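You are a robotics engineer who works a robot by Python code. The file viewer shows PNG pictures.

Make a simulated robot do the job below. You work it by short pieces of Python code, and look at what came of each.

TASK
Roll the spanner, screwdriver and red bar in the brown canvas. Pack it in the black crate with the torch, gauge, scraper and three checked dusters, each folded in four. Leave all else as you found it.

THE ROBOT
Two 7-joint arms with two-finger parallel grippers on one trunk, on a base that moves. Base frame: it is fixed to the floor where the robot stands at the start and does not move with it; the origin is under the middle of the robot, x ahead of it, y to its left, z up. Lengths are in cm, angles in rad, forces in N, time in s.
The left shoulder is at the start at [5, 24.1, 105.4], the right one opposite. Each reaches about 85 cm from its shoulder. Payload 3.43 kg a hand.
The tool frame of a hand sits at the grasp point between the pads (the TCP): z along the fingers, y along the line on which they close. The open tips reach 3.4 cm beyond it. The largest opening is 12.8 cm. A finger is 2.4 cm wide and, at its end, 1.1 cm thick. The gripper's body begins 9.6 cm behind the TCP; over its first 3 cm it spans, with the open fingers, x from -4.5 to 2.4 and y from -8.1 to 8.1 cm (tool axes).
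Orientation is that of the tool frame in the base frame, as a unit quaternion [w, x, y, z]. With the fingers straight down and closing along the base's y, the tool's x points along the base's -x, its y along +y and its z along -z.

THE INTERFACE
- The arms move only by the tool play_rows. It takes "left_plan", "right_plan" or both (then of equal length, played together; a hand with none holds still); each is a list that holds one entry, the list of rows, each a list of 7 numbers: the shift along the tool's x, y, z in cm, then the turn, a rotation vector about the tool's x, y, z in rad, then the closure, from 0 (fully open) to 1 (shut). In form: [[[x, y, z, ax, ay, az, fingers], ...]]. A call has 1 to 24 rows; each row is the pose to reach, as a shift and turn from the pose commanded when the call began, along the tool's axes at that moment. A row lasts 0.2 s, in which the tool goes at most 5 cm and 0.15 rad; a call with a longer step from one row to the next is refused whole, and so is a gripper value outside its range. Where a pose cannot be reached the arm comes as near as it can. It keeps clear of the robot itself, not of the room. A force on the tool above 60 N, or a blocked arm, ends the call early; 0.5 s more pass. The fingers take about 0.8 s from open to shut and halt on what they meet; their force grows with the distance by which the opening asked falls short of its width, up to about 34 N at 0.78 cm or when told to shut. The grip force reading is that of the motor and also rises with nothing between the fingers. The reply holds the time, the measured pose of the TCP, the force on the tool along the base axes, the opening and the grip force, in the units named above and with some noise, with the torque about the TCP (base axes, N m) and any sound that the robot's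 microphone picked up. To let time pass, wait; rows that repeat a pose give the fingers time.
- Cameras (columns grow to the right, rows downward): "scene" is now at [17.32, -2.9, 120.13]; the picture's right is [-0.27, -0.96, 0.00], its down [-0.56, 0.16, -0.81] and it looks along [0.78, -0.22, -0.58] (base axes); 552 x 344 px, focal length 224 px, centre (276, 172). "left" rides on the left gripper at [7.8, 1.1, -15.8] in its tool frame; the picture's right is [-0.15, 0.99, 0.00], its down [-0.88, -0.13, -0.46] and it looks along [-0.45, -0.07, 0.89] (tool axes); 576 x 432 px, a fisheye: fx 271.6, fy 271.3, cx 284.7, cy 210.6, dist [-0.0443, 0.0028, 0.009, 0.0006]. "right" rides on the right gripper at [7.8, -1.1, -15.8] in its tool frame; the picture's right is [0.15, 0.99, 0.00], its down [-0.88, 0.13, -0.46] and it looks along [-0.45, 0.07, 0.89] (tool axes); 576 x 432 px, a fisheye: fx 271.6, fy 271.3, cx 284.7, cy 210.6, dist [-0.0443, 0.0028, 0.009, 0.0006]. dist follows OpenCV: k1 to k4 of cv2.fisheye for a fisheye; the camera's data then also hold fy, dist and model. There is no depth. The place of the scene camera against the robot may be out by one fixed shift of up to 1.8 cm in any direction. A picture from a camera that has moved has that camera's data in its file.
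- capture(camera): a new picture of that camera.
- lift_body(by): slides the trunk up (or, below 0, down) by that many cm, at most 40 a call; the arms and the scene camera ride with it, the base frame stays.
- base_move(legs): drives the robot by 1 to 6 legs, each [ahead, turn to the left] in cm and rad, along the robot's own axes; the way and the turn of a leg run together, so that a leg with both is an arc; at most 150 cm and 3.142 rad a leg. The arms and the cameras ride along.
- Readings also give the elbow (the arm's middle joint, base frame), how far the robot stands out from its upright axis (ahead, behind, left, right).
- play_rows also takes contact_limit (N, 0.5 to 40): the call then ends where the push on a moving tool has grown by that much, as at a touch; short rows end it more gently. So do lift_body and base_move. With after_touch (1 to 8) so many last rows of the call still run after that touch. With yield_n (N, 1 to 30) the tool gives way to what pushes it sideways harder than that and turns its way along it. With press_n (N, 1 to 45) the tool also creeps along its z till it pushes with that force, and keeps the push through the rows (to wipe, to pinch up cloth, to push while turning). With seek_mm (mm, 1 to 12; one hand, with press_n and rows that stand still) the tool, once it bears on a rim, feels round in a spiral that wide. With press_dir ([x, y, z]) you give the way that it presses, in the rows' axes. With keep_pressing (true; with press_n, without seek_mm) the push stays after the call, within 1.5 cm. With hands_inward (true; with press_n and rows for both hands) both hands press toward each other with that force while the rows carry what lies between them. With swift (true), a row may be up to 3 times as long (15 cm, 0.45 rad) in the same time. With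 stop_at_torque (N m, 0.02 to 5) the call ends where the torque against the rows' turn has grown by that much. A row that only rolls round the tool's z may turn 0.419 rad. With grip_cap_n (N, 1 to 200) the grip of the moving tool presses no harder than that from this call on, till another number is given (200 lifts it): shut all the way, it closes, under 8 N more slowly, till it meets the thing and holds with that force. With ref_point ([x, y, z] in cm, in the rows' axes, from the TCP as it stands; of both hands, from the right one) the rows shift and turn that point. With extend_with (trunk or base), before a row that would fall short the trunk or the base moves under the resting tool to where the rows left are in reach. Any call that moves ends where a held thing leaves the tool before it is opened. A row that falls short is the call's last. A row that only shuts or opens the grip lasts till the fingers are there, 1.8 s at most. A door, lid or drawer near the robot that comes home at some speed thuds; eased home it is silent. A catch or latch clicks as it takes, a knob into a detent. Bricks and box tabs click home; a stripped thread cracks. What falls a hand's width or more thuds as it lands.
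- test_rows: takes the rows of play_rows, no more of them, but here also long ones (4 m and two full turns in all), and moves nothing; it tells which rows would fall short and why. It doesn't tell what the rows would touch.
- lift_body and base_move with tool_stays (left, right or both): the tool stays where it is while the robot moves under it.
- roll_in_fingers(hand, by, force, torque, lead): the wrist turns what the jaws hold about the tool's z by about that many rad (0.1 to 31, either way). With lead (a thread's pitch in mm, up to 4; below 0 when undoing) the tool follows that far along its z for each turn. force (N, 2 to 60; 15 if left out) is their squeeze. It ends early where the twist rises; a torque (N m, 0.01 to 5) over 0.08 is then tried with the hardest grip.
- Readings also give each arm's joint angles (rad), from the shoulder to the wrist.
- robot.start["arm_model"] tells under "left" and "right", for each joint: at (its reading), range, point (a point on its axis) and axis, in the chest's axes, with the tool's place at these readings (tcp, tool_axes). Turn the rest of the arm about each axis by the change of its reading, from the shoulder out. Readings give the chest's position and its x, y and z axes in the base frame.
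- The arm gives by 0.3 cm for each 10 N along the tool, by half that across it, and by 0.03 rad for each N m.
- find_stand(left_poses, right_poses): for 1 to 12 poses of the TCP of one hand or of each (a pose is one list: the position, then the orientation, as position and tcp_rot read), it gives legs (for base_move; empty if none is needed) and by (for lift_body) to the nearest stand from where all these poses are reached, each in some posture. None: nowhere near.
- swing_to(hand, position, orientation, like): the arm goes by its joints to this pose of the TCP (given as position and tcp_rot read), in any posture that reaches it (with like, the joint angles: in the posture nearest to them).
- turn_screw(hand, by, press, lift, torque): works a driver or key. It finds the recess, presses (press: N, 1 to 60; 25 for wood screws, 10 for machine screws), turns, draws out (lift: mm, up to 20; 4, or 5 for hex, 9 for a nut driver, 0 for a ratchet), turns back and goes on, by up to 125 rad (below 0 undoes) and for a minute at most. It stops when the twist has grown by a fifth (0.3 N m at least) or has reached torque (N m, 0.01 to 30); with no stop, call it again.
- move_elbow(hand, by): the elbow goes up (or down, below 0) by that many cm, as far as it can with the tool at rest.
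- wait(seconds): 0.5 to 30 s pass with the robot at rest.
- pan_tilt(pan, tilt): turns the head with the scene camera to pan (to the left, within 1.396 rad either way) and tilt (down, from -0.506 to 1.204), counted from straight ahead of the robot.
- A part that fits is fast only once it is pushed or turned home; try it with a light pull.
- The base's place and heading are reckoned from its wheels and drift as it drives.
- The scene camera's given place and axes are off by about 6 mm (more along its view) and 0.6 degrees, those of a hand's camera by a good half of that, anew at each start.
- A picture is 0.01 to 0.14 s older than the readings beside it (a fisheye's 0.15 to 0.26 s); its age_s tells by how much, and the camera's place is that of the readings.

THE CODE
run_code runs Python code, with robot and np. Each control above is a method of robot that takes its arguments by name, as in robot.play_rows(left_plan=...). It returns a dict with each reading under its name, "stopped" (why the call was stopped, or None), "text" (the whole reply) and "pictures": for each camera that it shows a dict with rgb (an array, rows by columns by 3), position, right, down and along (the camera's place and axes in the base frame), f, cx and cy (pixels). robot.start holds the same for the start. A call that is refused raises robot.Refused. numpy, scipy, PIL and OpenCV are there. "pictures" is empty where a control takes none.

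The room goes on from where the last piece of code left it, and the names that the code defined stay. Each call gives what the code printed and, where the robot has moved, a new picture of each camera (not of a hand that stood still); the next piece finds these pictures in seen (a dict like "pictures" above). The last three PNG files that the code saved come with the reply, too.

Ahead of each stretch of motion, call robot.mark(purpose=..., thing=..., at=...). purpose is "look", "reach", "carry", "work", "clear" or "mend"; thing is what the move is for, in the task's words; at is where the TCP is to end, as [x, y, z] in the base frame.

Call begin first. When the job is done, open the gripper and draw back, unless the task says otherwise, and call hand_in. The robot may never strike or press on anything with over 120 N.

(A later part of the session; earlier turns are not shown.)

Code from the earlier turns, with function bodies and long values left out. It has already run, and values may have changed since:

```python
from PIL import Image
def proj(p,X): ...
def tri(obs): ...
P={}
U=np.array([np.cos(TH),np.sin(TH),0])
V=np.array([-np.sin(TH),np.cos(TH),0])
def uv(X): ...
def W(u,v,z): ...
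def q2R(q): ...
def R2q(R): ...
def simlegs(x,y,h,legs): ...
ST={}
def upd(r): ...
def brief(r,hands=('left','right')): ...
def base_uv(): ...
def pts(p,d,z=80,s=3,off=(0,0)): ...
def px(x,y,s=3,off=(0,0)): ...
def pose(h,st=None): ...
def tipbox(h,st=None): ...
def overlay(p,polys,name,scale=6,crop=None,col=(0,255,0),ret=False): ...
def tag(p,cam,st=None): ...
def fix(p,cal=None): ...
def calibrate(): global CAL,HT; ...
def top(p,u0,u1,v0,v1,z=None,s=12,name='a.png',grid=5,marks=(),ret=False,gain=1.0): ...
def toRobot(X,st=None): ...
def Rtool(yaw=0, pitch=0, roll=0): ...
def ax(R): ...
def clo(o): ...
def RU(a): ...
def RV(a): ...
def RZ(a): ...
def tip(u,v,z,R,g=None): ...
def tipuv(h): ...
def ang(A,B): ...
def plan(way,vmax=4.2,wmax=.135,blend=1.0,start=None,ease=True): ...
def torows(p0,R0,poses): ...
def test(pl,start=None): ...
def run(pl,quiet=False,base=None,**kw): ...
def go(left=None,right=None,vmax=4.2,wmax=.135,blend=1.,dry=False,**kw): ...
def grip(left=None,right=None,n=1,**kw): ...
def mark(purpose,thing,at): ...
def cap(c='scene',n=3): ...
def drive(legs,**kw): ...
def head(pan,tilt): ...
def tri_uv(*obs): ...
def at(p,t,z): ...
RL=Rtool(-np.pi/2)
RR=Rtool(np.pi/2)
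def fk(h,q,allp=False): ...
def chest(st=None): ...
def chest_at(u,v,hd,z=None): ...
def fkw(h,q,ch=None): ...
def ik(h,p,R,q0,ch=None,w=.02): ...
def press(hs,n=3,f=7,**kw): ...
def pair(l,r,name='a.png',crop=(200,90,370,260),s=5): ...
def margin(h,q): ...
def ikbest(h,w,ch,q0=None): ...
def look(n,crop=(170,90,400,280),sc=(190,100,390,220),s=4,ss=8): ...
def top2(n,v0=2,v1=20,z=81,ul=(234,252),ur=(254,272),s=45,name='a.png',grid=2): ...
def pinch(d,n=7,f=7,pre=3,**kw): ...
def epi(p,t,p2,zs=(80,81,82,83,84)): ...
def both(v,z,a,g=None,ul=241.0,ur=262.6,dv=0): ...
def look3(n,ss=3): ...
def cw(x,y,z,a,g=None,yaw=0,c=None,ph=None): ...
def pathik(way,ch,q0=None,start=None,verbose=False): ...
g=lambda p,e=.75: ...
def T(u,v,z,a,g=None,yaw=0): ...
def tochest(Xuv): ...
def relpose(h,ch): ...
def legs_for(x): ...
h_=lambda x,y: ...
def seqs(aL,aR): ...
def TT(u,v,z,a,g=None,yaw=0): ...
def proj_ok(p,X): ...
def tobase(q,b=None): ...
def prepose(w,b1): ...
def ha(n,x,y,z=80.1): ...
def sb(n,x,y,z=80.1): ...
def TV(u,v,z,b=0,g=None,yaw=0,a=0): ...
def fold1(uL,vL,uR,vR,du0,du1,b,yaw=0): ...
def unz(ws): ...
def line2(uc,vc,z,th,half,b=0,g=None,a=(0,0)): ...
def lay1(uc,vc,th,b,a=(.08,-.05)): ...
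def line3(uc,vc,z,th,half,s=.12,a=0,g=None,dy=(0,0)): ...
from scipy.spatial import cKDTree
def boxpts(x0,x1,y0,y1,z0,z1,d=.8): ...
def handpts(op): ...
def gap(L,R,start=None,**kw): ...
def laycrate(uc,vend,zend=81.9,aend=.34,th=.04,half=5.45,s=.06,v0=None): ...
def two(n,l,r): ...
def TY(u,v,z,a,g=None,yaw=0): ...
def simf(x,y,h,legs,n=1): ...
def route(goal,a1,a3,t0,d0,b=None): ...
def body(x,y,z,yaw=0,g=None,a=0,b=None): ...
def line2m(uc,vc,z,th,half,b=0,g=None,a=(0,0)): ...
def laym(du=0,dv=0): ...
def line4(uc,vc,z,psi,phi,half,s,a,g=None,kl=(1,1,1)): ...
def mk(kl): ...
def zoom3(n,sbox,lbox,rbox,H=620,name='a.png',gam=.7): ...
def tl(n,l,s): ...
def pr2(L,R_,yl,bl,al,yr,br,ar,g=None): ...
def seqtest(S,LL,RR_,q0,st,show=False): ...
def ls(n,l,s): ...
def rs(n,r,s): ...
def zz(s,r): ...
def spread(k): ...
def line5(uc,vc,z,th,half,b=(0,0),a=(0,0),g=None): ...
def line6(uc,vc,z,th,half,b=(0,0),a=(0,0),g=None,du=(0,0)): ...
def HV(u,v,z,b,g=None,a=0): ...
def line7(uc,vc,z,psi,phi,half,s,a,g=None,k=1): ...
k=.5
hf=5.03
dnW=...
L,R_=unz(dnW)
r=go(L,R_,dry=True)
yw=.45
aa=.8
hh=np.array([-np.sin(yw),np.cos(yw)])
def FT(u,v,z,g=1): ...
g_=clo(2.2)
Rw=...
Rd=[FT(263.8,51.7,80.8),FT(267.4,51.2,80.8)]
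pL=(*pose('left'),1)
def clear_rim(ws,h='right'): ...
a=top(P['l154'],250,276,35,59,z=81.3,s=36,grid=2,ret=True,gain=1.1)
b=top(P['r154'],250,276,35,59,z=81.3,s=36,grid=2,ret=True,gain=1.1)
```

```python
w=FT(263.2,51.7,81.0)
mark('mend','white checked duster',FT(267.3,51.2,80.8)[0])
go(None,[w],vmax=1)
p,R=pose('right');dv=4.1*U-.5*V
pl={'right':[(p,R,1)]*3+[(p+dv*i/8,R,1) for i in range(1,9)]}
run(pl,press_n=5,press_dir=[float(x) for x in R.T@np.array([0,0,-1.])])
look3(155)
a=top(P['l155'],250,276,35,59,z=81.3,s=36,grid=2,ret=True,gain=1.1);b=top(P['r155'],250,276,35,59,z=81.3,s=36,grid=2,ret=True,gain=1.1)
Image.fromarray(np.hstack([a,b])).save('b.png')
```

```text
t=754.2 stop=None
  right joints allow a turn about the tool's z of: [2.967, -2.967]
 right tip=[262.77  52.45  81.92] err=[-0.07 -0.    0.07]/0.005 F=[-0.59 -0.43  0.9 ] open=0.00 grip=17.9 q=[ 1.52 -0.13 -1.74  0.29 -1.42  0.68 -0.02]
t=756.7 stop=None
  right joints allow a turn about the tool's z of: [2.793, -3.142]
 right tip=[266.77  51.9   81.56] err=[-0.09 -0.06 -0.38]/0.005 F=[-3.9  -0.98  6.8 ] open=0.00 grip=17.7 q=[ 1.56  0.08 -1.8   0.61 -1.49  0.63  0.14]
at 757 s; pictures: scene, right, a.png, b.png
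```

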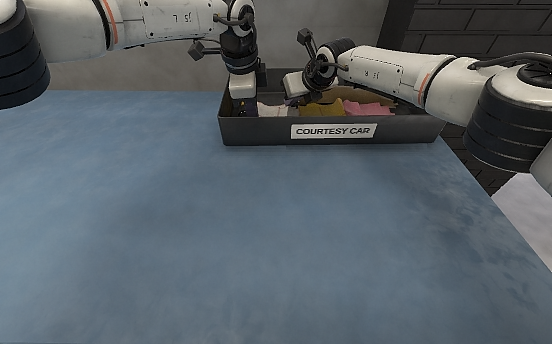

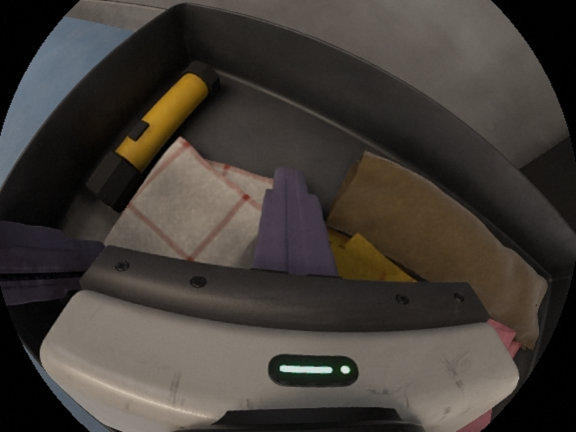

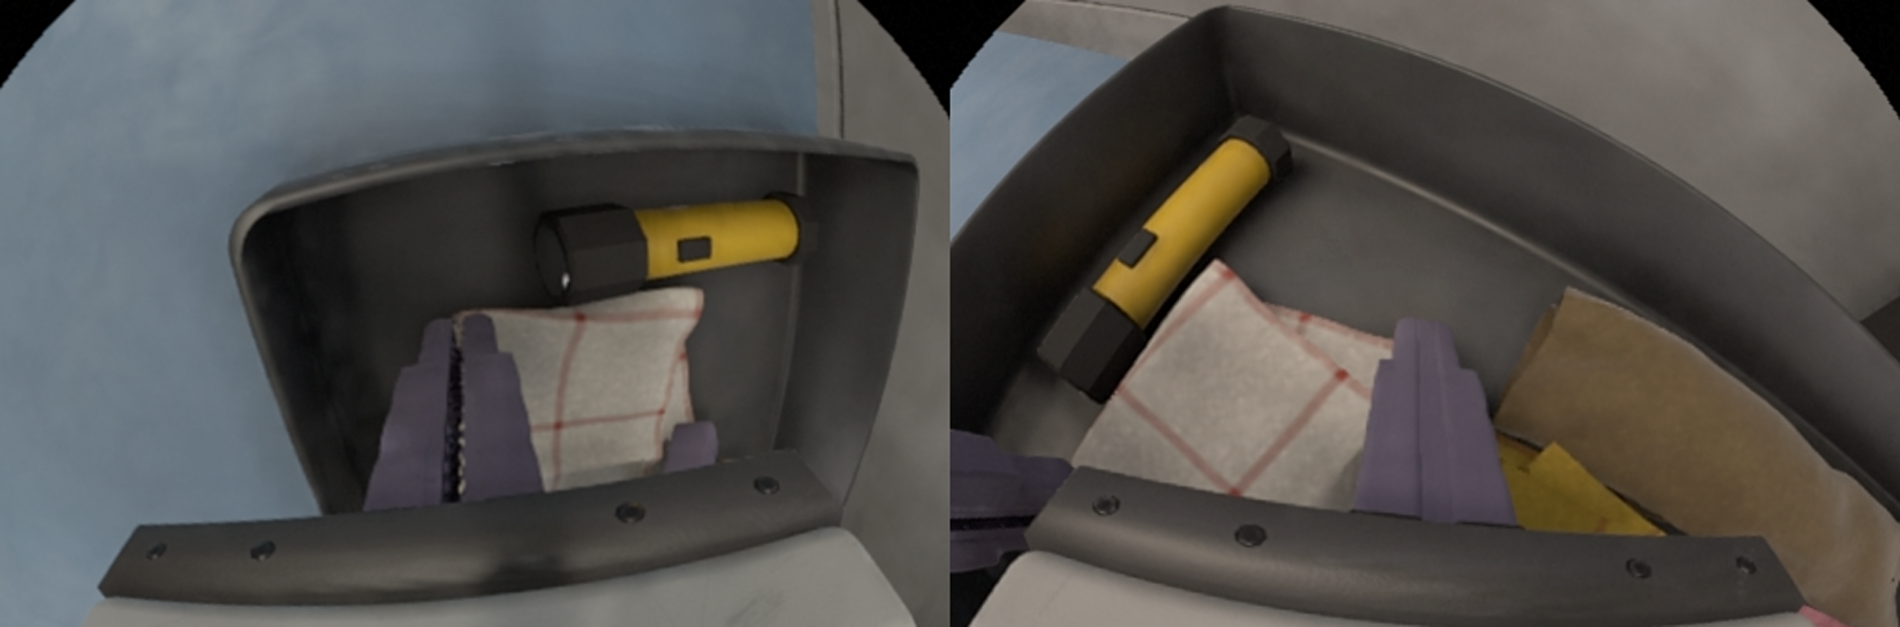

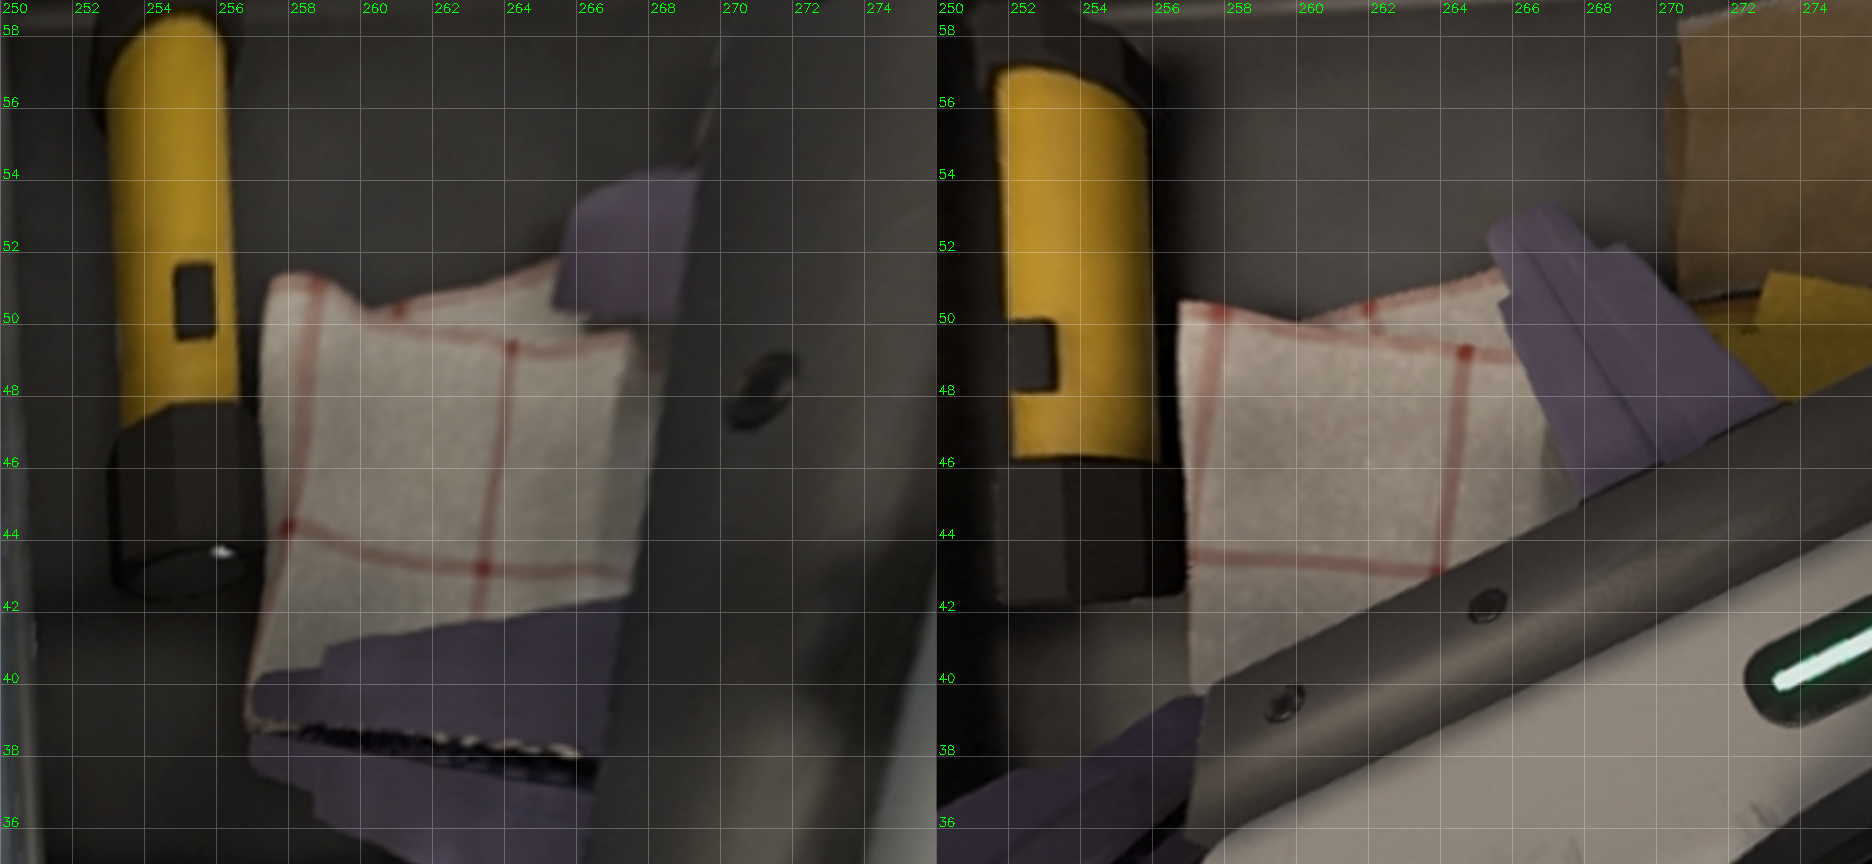

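```python
g_=clo(2.2)
L=[tip(257.8,38.6,85,RZ(.06)@RU(.24)@RV(-.07)@RL,g_),tip(256,37,92,RZ(0)@RU(.25)@RV(-.1)@RL,g_),tip(252,31,98,RZ(-.3)@RU(.25)@RV(-.05)@RL,clo(3))]
R_=[FT(267.6,51,83.5),FT(270,47,90),T(274,36,97,.55,clo(3),yaw=.3)]
print(gap(L,R_),clear_rim(L,'left'));r=go(L,R_,dry=True)
if 'every row' in r['text']:
    mark('clear','white checked duster',L[-1][0])
    grip(left=g_)
    go(L,R_,vmax=2.6,wmax=.1)
    look3(156)
    a=top(P['l156'],250,286,33,61,z=81.3,s=26,grid=2,ret=True,gain=1.1);b=top(P['r156'],250,286,33,61,z=81.3,s=26,grid=2,ret=True,gain=1.1)
    Image.fromarray(np.hstack([a,b])).save('b.png')
```

```text
[ 5.   6.3  8.1  9.6 11.  12.5 13.7 14.2] [1.5 2.2 2.5 4.4 6.9 9.  9.8]
8 rows; every row is in reach
t=757.5 stop=None
  left_mean force: [-0.52, -0.11, 0.58]
  right_mean force: [-3.58, 0.25, 6.66]
  left joints allow a turn about the tool's z of: [5.236, -0.698]
 left tip=[258.    38.7   81.73] err=[-0.03 -0.06 -0.08]/0.000 F=[-0.5  -0.08  0.4 ] open=2.20 grip=0.0 q=[ 1.8   0.03 -2.06  0.74 -1.16  1.19  2.25]
t=760.5 stop=None
  left joints allow a turn about the tool's z of: [5.061, -1.047]
  right joints allow a turn about the tool's z of: [2.618, -3.665]
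 left tip=[252.08  31.05  98.04] err=[0.11 0.06 0.04]/0.008 F=[ 1.36 -1.1   0.7 ] open=2.92 grip=0.0 q=[ 2.13  0.36 -1.92  1.16 -1.1   1.42  1.99]
 right tip=[274.18  36.03  96.86] err=[ 0.19  0.04 -0.14]/0.007 F=[-2.45 -0.57  2.3 ] open=3.12 grip=0.0 q=[ 2.07  0.47 -1.86  1.4  -1.45  1.15  0.64]
at 761 s; pictures: scene, right, left, a.png, b.png
```

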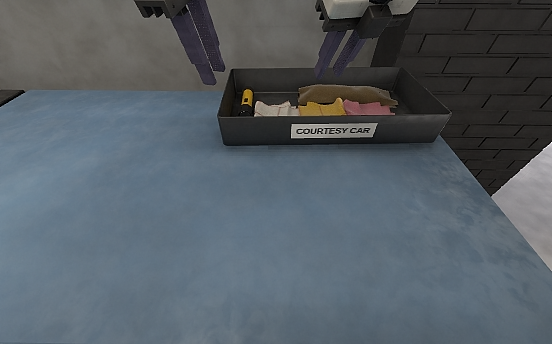

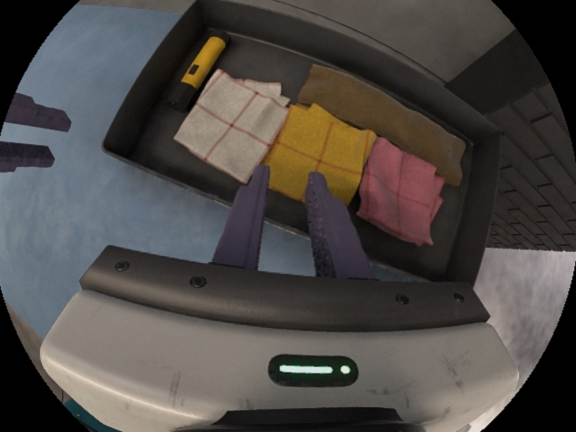

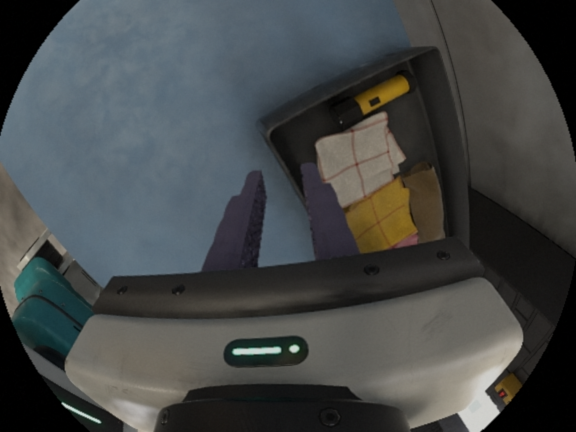

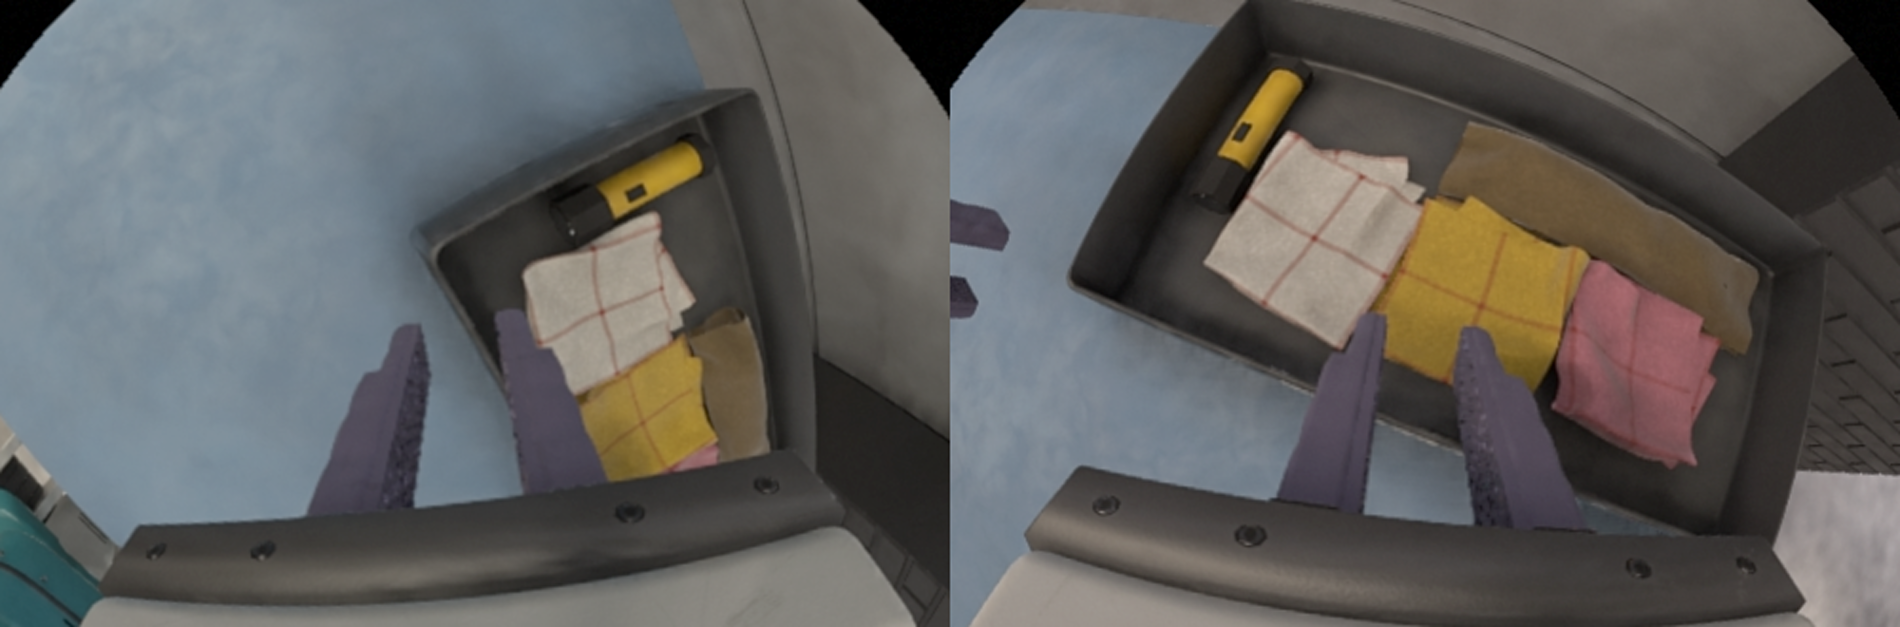

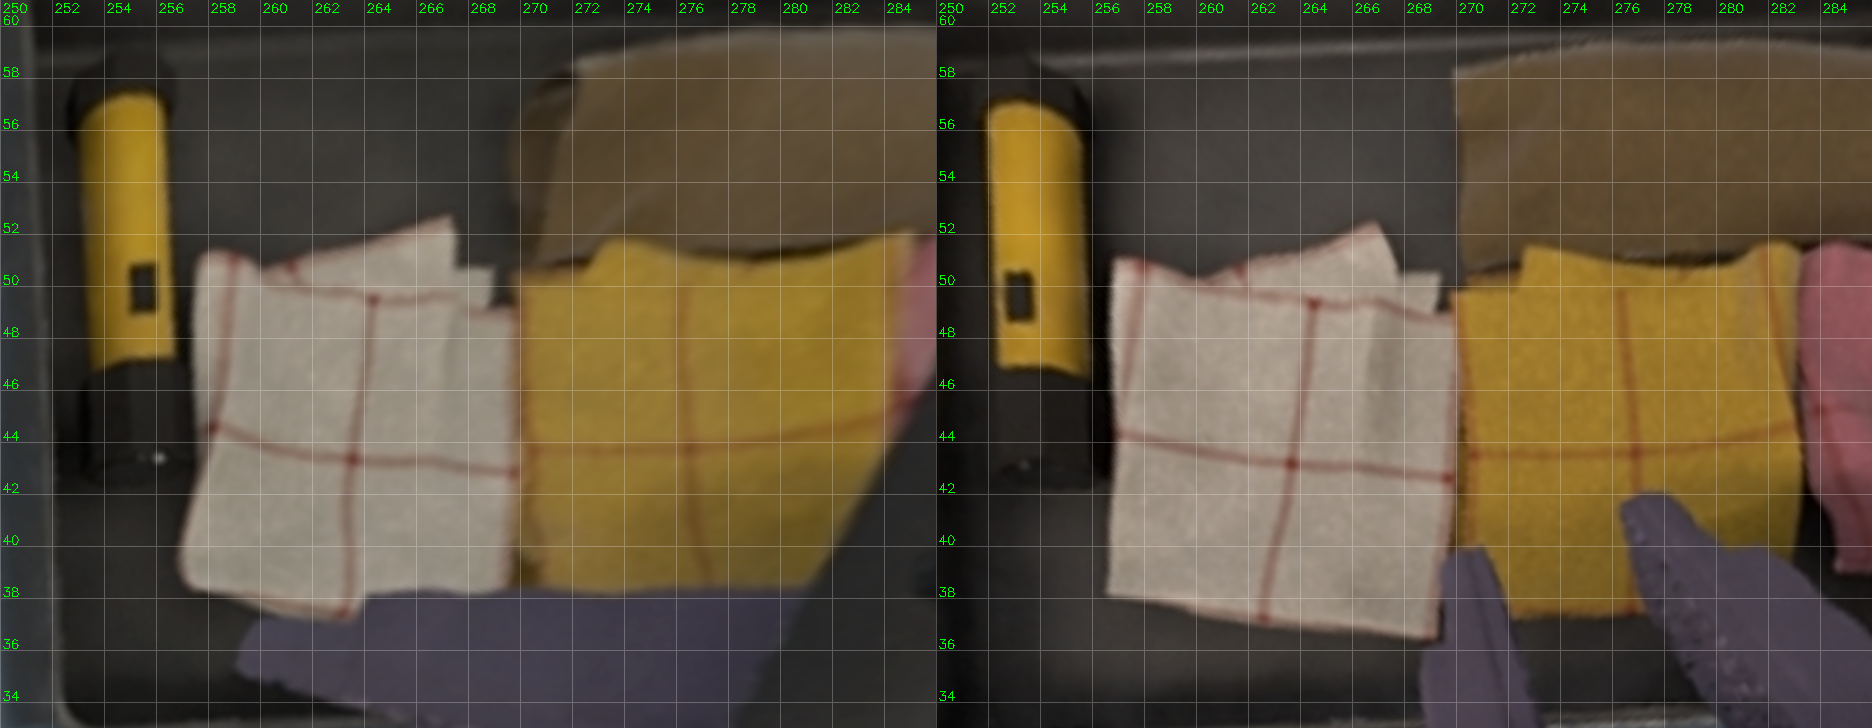

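```python
def height(n,base,topxy):
    b=sb(n,*base,80);zs=np.arange(82,110,.25);d=[np.linalg.norm(sb(n,*topxy,z)[:2]-b[:2]) for z in zs];return b[:2],zs[int(np.argmin(d))]
for nm,b,t in(('red',(362,366),(272,196)),('blue',(176,390),(52,236)),('purple',(213,310),(140,202)),('orange',(776,282),(770,164))): print(nm,height(120,b,t))
print('tray',[sb(120,*x,80)[:2] for x in((412,293),(597,192),(135,205))])
a=top(P['l134'],135,185,25,62,z=81,s=20,ret=True,gain=1.4);b=top(P['s120'],135,185,25,62,z=81,s=20,ret=True,gain=1.4)
Image.fromarray(np.hstack([a,b])[:,:1990]).save('a.png')
best=[]
for k,p in P.items():
    try:
        m=proj(fix(p),W(57,3,81)[None])[0];d=np.linalg.norm(p['position']-W(57,3,81))
        if 0<m[0]<p['rgb'].shape[1] and 0<m[1]<p['rgb'].shape[0] and (W(57,3,81)-p['position'])@p['along']>0: best.append((round(d),k))
    except Exception as e: pass
print(sorted(best)[:8])
top(P[sorted(best)[0][1]],35,95,-15,30,z=81,s=18,name='b.png',gain=1.3)
```

```text
red (array([141.09,  11.39]), np.float64(95.25))
blue (array([129.23,   1.55]), np.float64(94.0))
purple (array([117.85,  12.18]), np.float64(91.0))
orange (array([168.64,  42.93]), np.float64(92.25))
tray [array([133.78,  23.75]), array([133.44,  55.89]), array([80.34, 25.71])]
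[(45, 'l0'), (51, 'r0'), (56, 's0'), (155, 'l116'), (159, 'r119'), (159, 'r120'), (169, 'l33'), (169, 'l34')]
at 761 s; pictures: a.png, b.png
```

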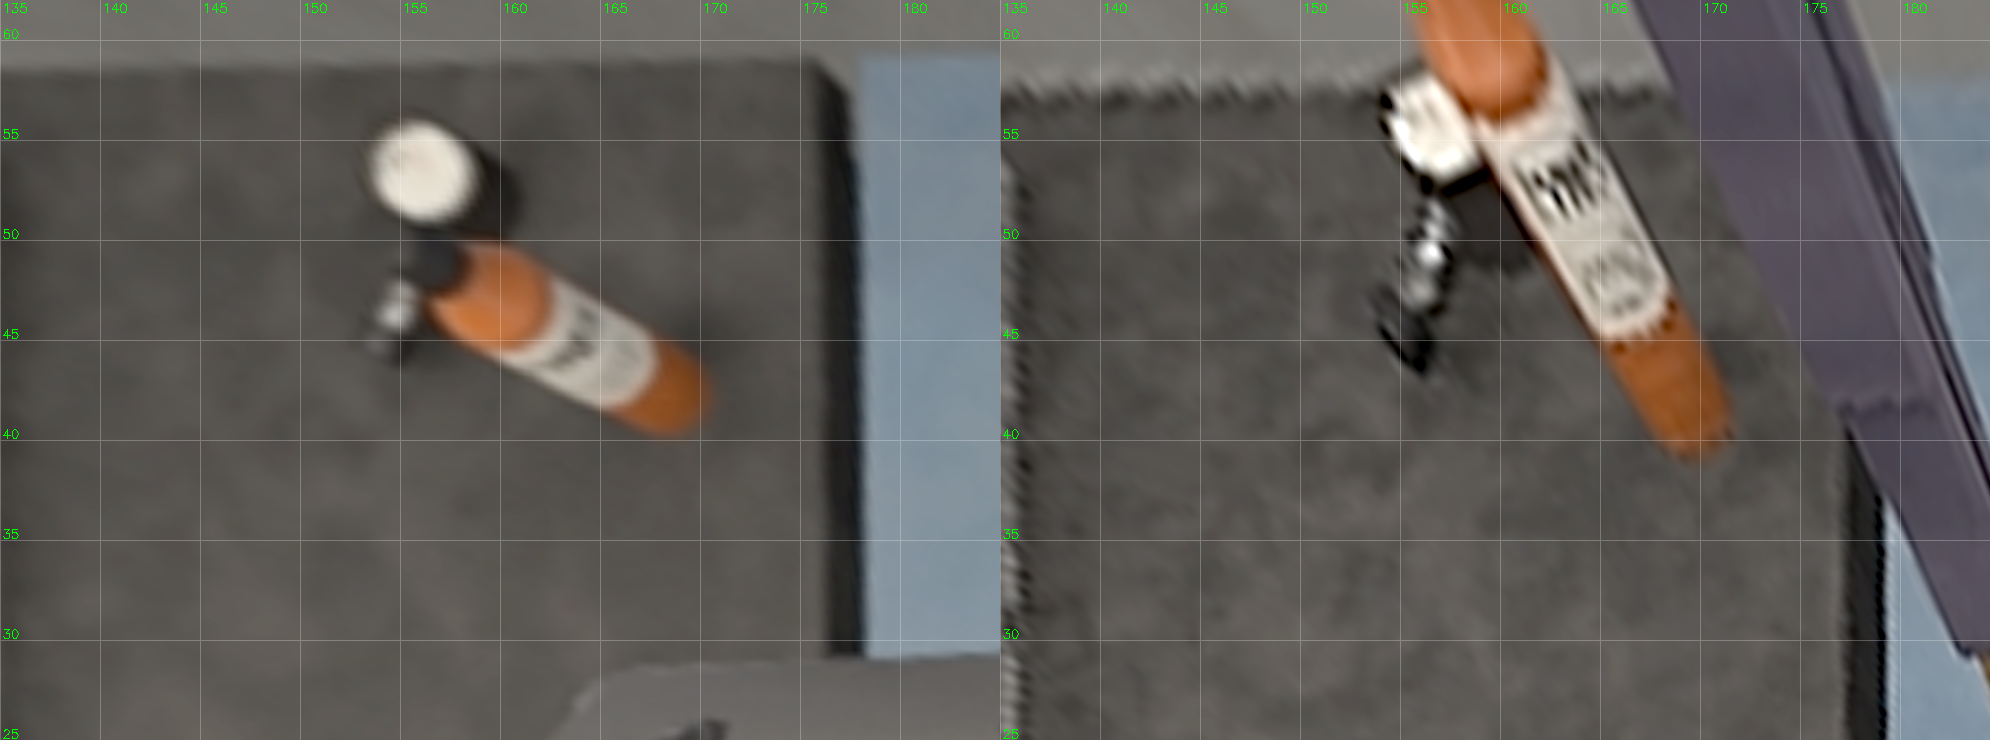

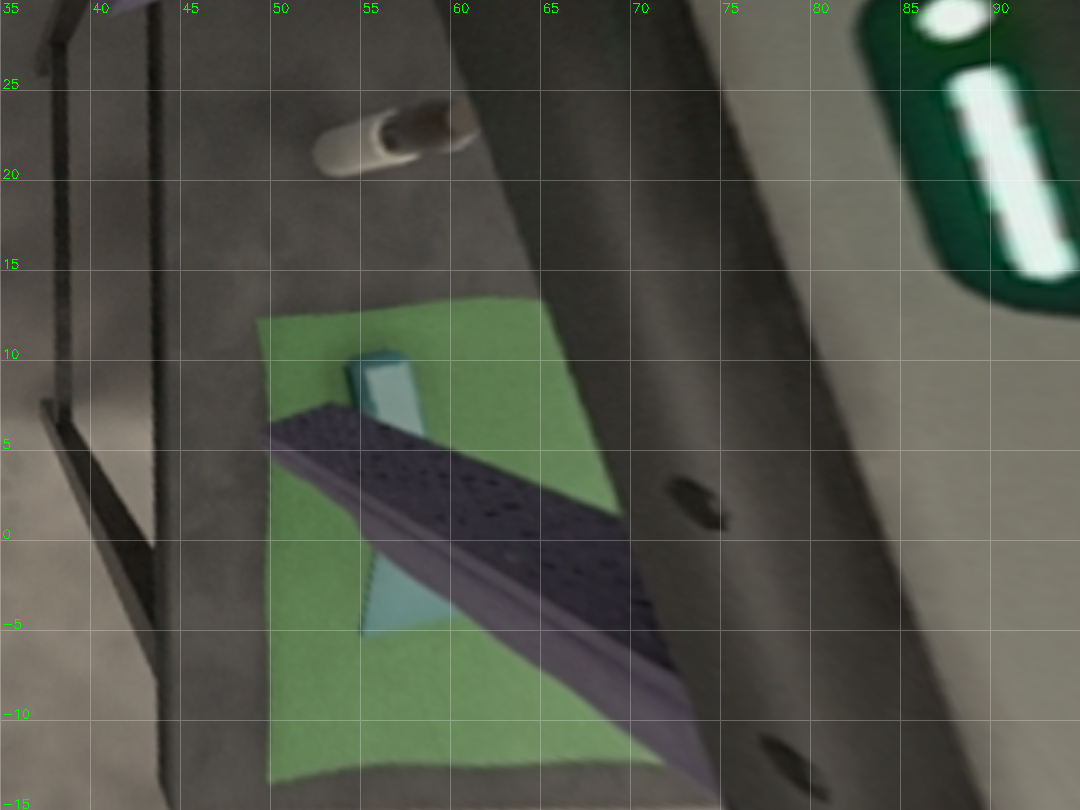

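```python
S2=np.array([151,-36,2.2])
wr=prepose(T(160,18,104,.7,clo(7),yaw=-.15),S2);wl=body(36,20,103,0,clo(5.5),.55)
r=go([wl],[wr],dry=True);print(gap([wl],[wr]).min())
o=pathik({'left':[wl],'right':[wr]},chest_at(*base_uv()));print(o)
q0={'right':o['right'][3]}
print(pathik({'right':[T(158,45,90,.7,.4,yaw=-.35),T(159.5,51,81.5,.7,.4,yaw=-.35)]},chest_at(*S2),q0,start={'right':T(160,18,104,.7,clo(7),yaw=-.15)[:2]}))
legs=route(S2,-24,22,1.5,90)
print(simf(*base_uv(),legs,3).round(1))
```

```text
12 rows; every row is in reach
15.6
{'left': (np.float64(0.0), 1, array([0.37, 0.8 , 0.64, 0.17, 1.6 , 0.44, 1.03]), array([ 2.6 ,  0.98, -1.71,  2.35, -1.21,  1.57,  1.35])), 'right': (np.float64(0.0), 1, array([0.26, 0.92, 0.57, 0.22, 1.27, 0.08, 1.33]), array([ 2.71,  1.18, -2.  ,  2.29, -1.56,  1.93,  1.67]))}
{'right': (np.float64(0.0), 7, array([0.3 , 1.22, 0.33, 0.25, 0.92, 0.11, 1.35]), array([ 1.85,  0.82, -2.23,  1.08, -1.9 ,  1.06,  1.41]))}
[[-24.0, 1.57], [110.07, 0.0], [22.0, -0.96]] chest corner v max -13.4 u range 151.0 280.0
[[266.6 -36.    2.1]
 [272.3 -41.5   2.6]
 [280.  -43.4   3.2]
 [243.3 -44.1   3.2]
 [206.6 -44.7   3.2]
 [170.  -45.4   3.2]
 [162.7 -44.4   2.8]
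 [156.2 -41.1   2.5]
 [151.  -36.    2.2]]
at 761 s; pictures: scene
```

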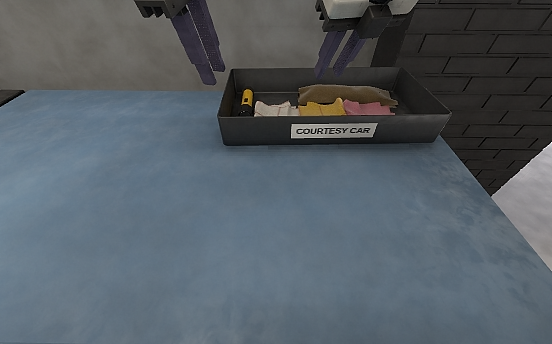

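```python
mark('reach','gauge',W(159.5,49,84))
r=go([wl],[wr])
if not r['stopped']:
    print(uv(ST['right_elbow']),uv(ST['left_elbow']))
    drive(route(S2,-19,22,1.5,90))
    look3(157)
```

```text
t=763.4 stop=None
  left joints allow a turn about the tool's z of: [4.363, -1.745]
  right joints allow a turn about the tool's z of: [1.222, -4.538]
 left tip=[243.86   7.38 102.98] err=[-0.09  0.04 -0.03]/0.006 F=[ 0.13 -1.23 -0.2 ] open=5.44 grip=0.1 q=[ 2.61  0.99 -1.74  2.35 -1.21  1.56  1.33]
 right tip=[302.88  10.61 104.02] err=[-0.07  0.01  0.02]/0.003 F=[-1.96  1.31  2.  ] open=6.88 grip=0.0 q=[ 2.7   1.17 -2.    2.29 -1.57  1.93  1.67]
[316.16 -16.25 117.1 ] [215.25 -14.46 121.  ]
[[-19.0, 1.6], [106.97, 0.0], [22.0, -0.99]] chest corner v max -12.2 u range 151.0 277.0
t=775.5 stop=None
base [149.16 -32.37   2.16] [42.0, 28.0, 55.0, 58.0]
at 776 s; pictures: scene, right, left, b.png, a.png
```

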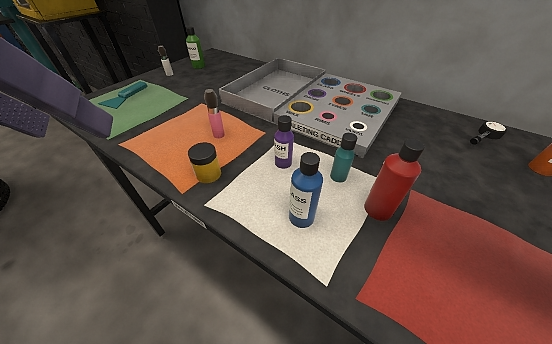

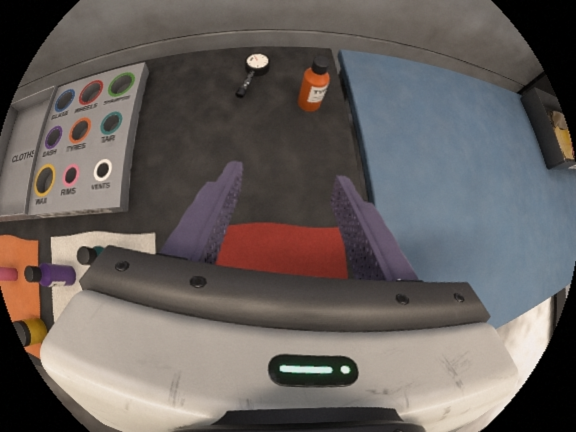

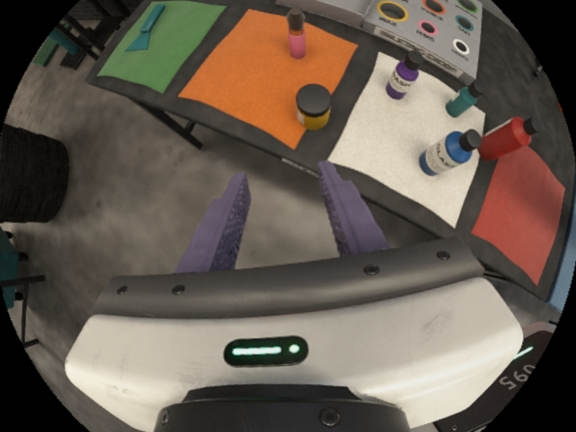

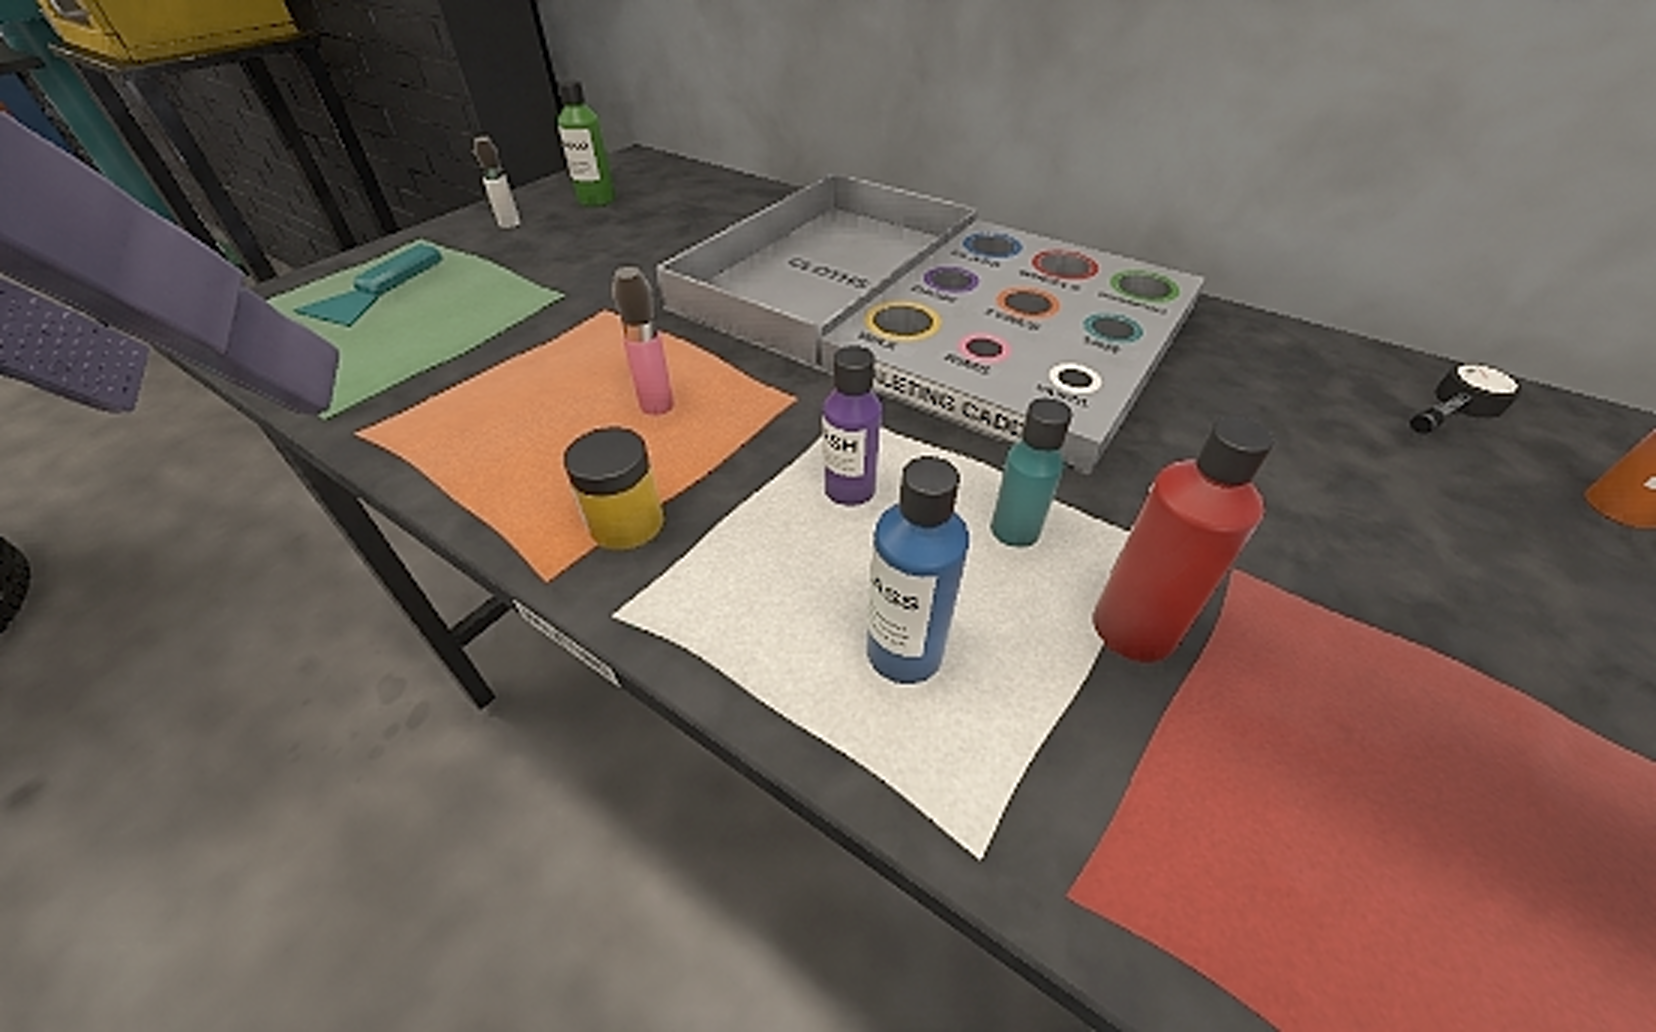

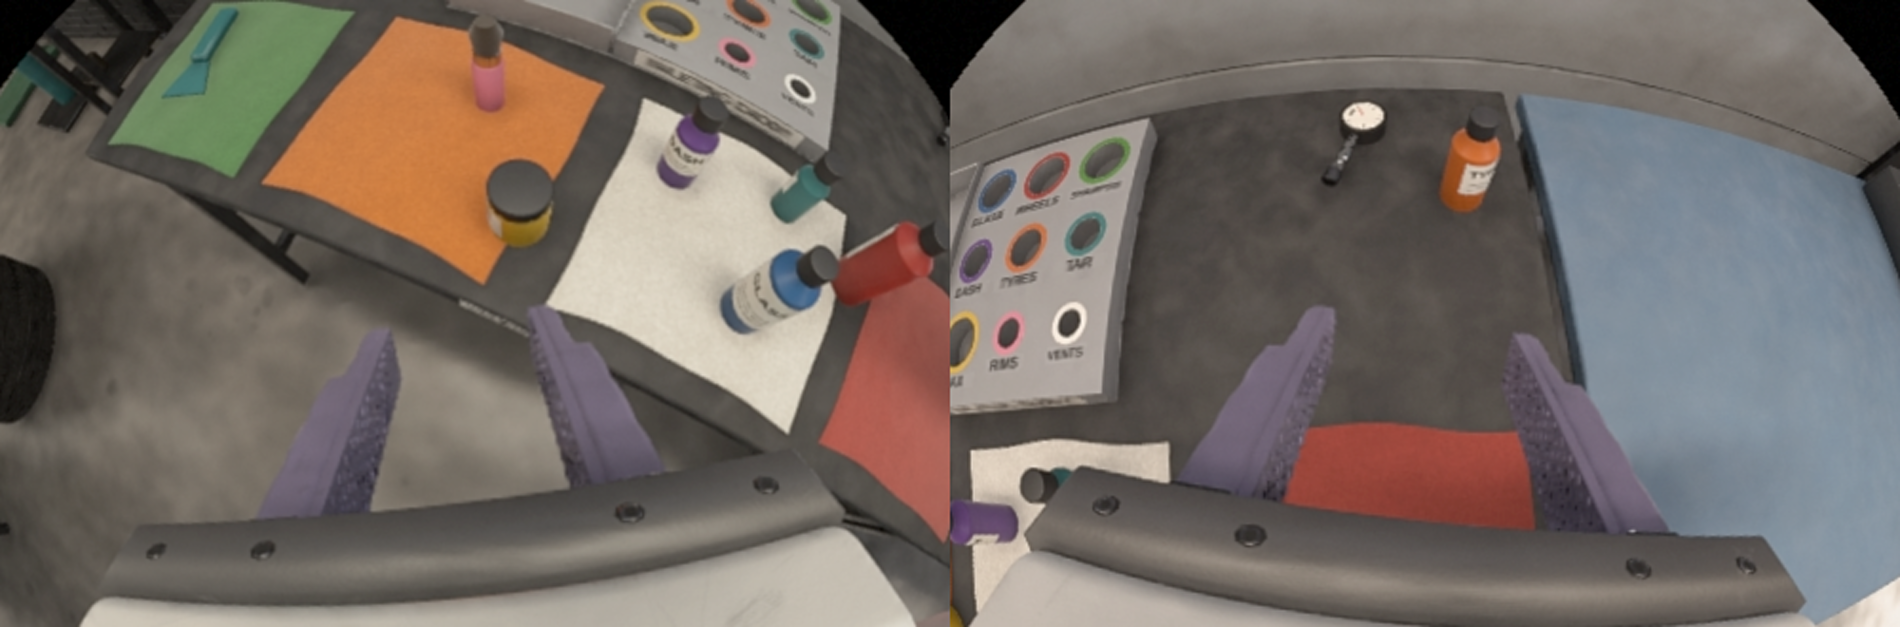

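```python
H=rs(157,(1362,116),(1487,377));E=rs(157,(1330,178),(1420,424));print('head top',H,'end',E)
print('bottle',ha(157,1462,200,80),'bench edge',sb(157,640,690,80),sb(157,1100,1010,80),sb(157,260,410,80))
print('scraper',ls(157,(226,14),(432,250)),ls(157,(200,54),(368,281)),ha(157,163,97,80.2),ha(157,207,95,80.2),sb(157,297,311,80.2),sb(157,349,326,80.2))
print('tyres',ha(157,52,350,0),ha(157,52,330,50))
top(P['r157'],145,178,36,62,z=H[0][2],s=30,grid=2,gain=1.4)
zoom3(157,(455,110,525,155),None,(215,40,290,105),H=600,name='b.png',gam=.7)
```

```text
head top (array([158.37,  54.29,  83.15]), array([0.03, 0.03])) end (array([155.04,  47.46,  80.99]), array([0.04, 0.04]))
bottle [168.3   45.04  80.  ] bench edge [119.21  -7.21  80.  ] [146.83  -6.78  80.  ] [71.99 -6.84 80.  ]
scraper (array([58.16, 18.61, 81.03]), array([0.54, 0.54])) (array([60.66, 10.12, 81.67]), array([0.14, 0.14])) [57.82  3.23 80.2 ] [65.91  4.71 80.2 ] [57.49  3.59 80.2 ] [64.89  5.09 80.2 ]
tyres [-37.14 -62.14  -0.  ] [ 21.98 -39.87  50.  ]
at 776 s; pictures: a.png, b.png
```

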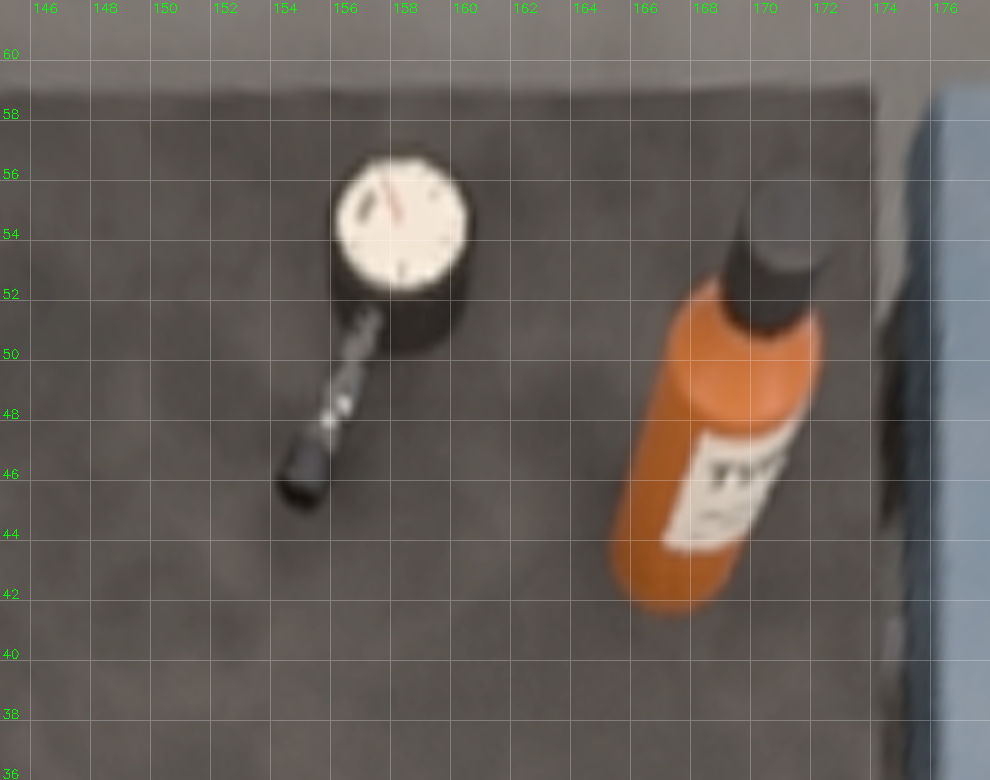

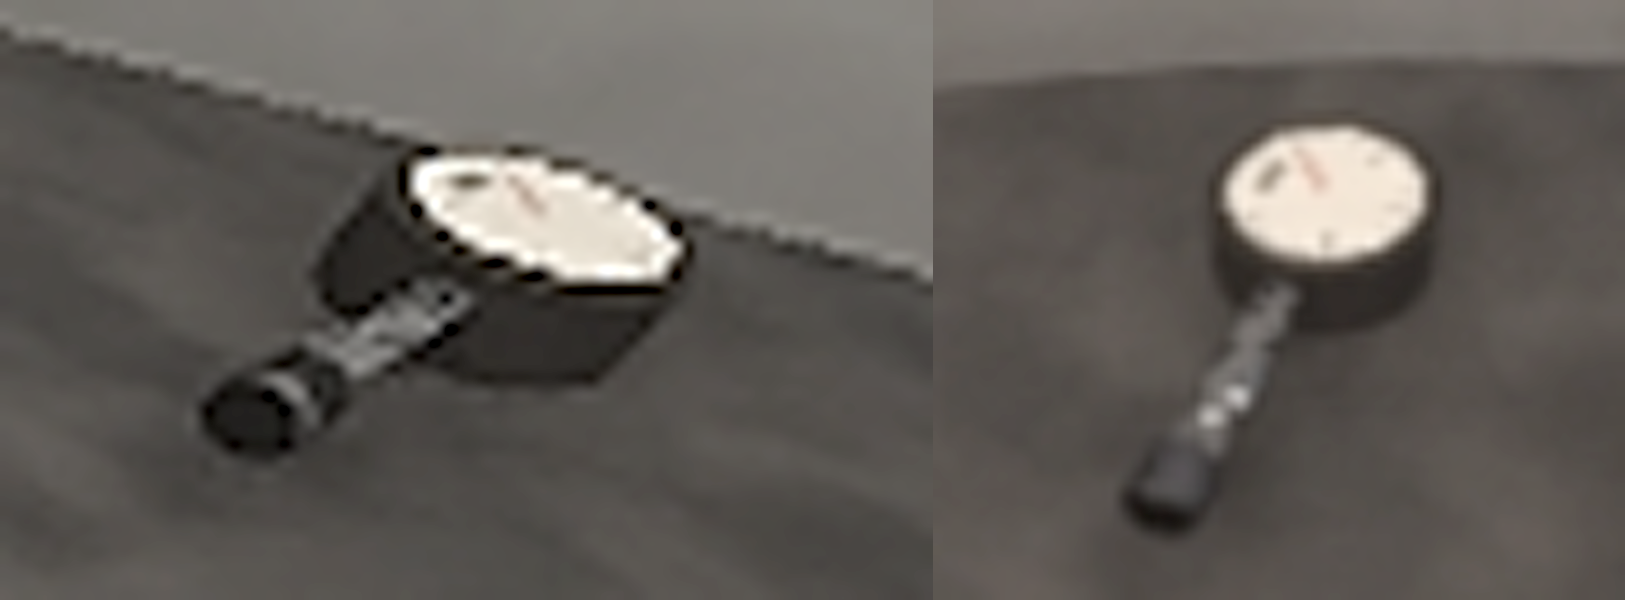

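```python
Hc=np.array([158.37,54.3]);yg=-.42;ag=.8;hg=np.array([-np.sin(yg),np.cos(yg)]);g_=clo(7.4)
def GP(back,up=0,g=g_):
    c=Hc+1.1*hg-back*np.sin(ag)*hg
    return T(c[0],c[1],81.25+back*np.cos(ag)+up,ag,g,yaw=yg)
Rw=[T(155,38,98,.78,g_,yaw=-.35),GP(6,2)]
def clear_pts(ws,pts,h='right'):
    t=cKDTree(np.array([W(*x) for x in pts]));pl=plan({h:ws})
    return np.round([t.query(handpts(12.8*(1-g))@R.T+p)[0].min() for p,R,g in pl[h]],1)
bot=[(168.3,45,z) for z in np.arange(80,93,.5)]
print(clear_pts(Rw+[GP(0)],bot)-2.3);r=go(None,Rw+[GP(0)],dry=True)
print(pathik({'right':Rw+[GP(0)]},chest_at(*base_uv())))
if 'every row' in r['text']:
    mark('reach','gauge',GP(0)[0])
    go(None,Rw,vmax=3.5)
    look3(158)
    top(P['r158'],145,178,36,62,z=83.15,s=30,grid=2,gain=1.4)
    print(uv(ST['right_elbow']))
```

```text
[22.4 19.  15.9 13.  10.4  7.6  5.5  4.9  4.9  4.9  4.7  4.5]
12 rows; every row is in reach
{'right': (np.float64(0.0), 9, array([0.32, 1.13, 0.33, 0.28, 0.84, 0.13, 1.32]), array([ 1.8 ,  0.73, -2.24,  1.04, -2.01,  1.06,  1.56]))}
t=778.6 stop=None
  right joints allow a turn about the tool's z of: [1.396, -4.538]
 right tip=[157.05  51.45  87.44] err=[-0.02  0.08  0.01]/0.001 F=[-1.12 -1.89 -1.7 ] open=7.52 grip=0.0 q=[ 1.94  0.81 -2.16  1.28 -2.06  1.28  1.59]
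[172.08  15.23 112.1 ]
at 779 s; pictures: scene, right, b.png, a.png
```

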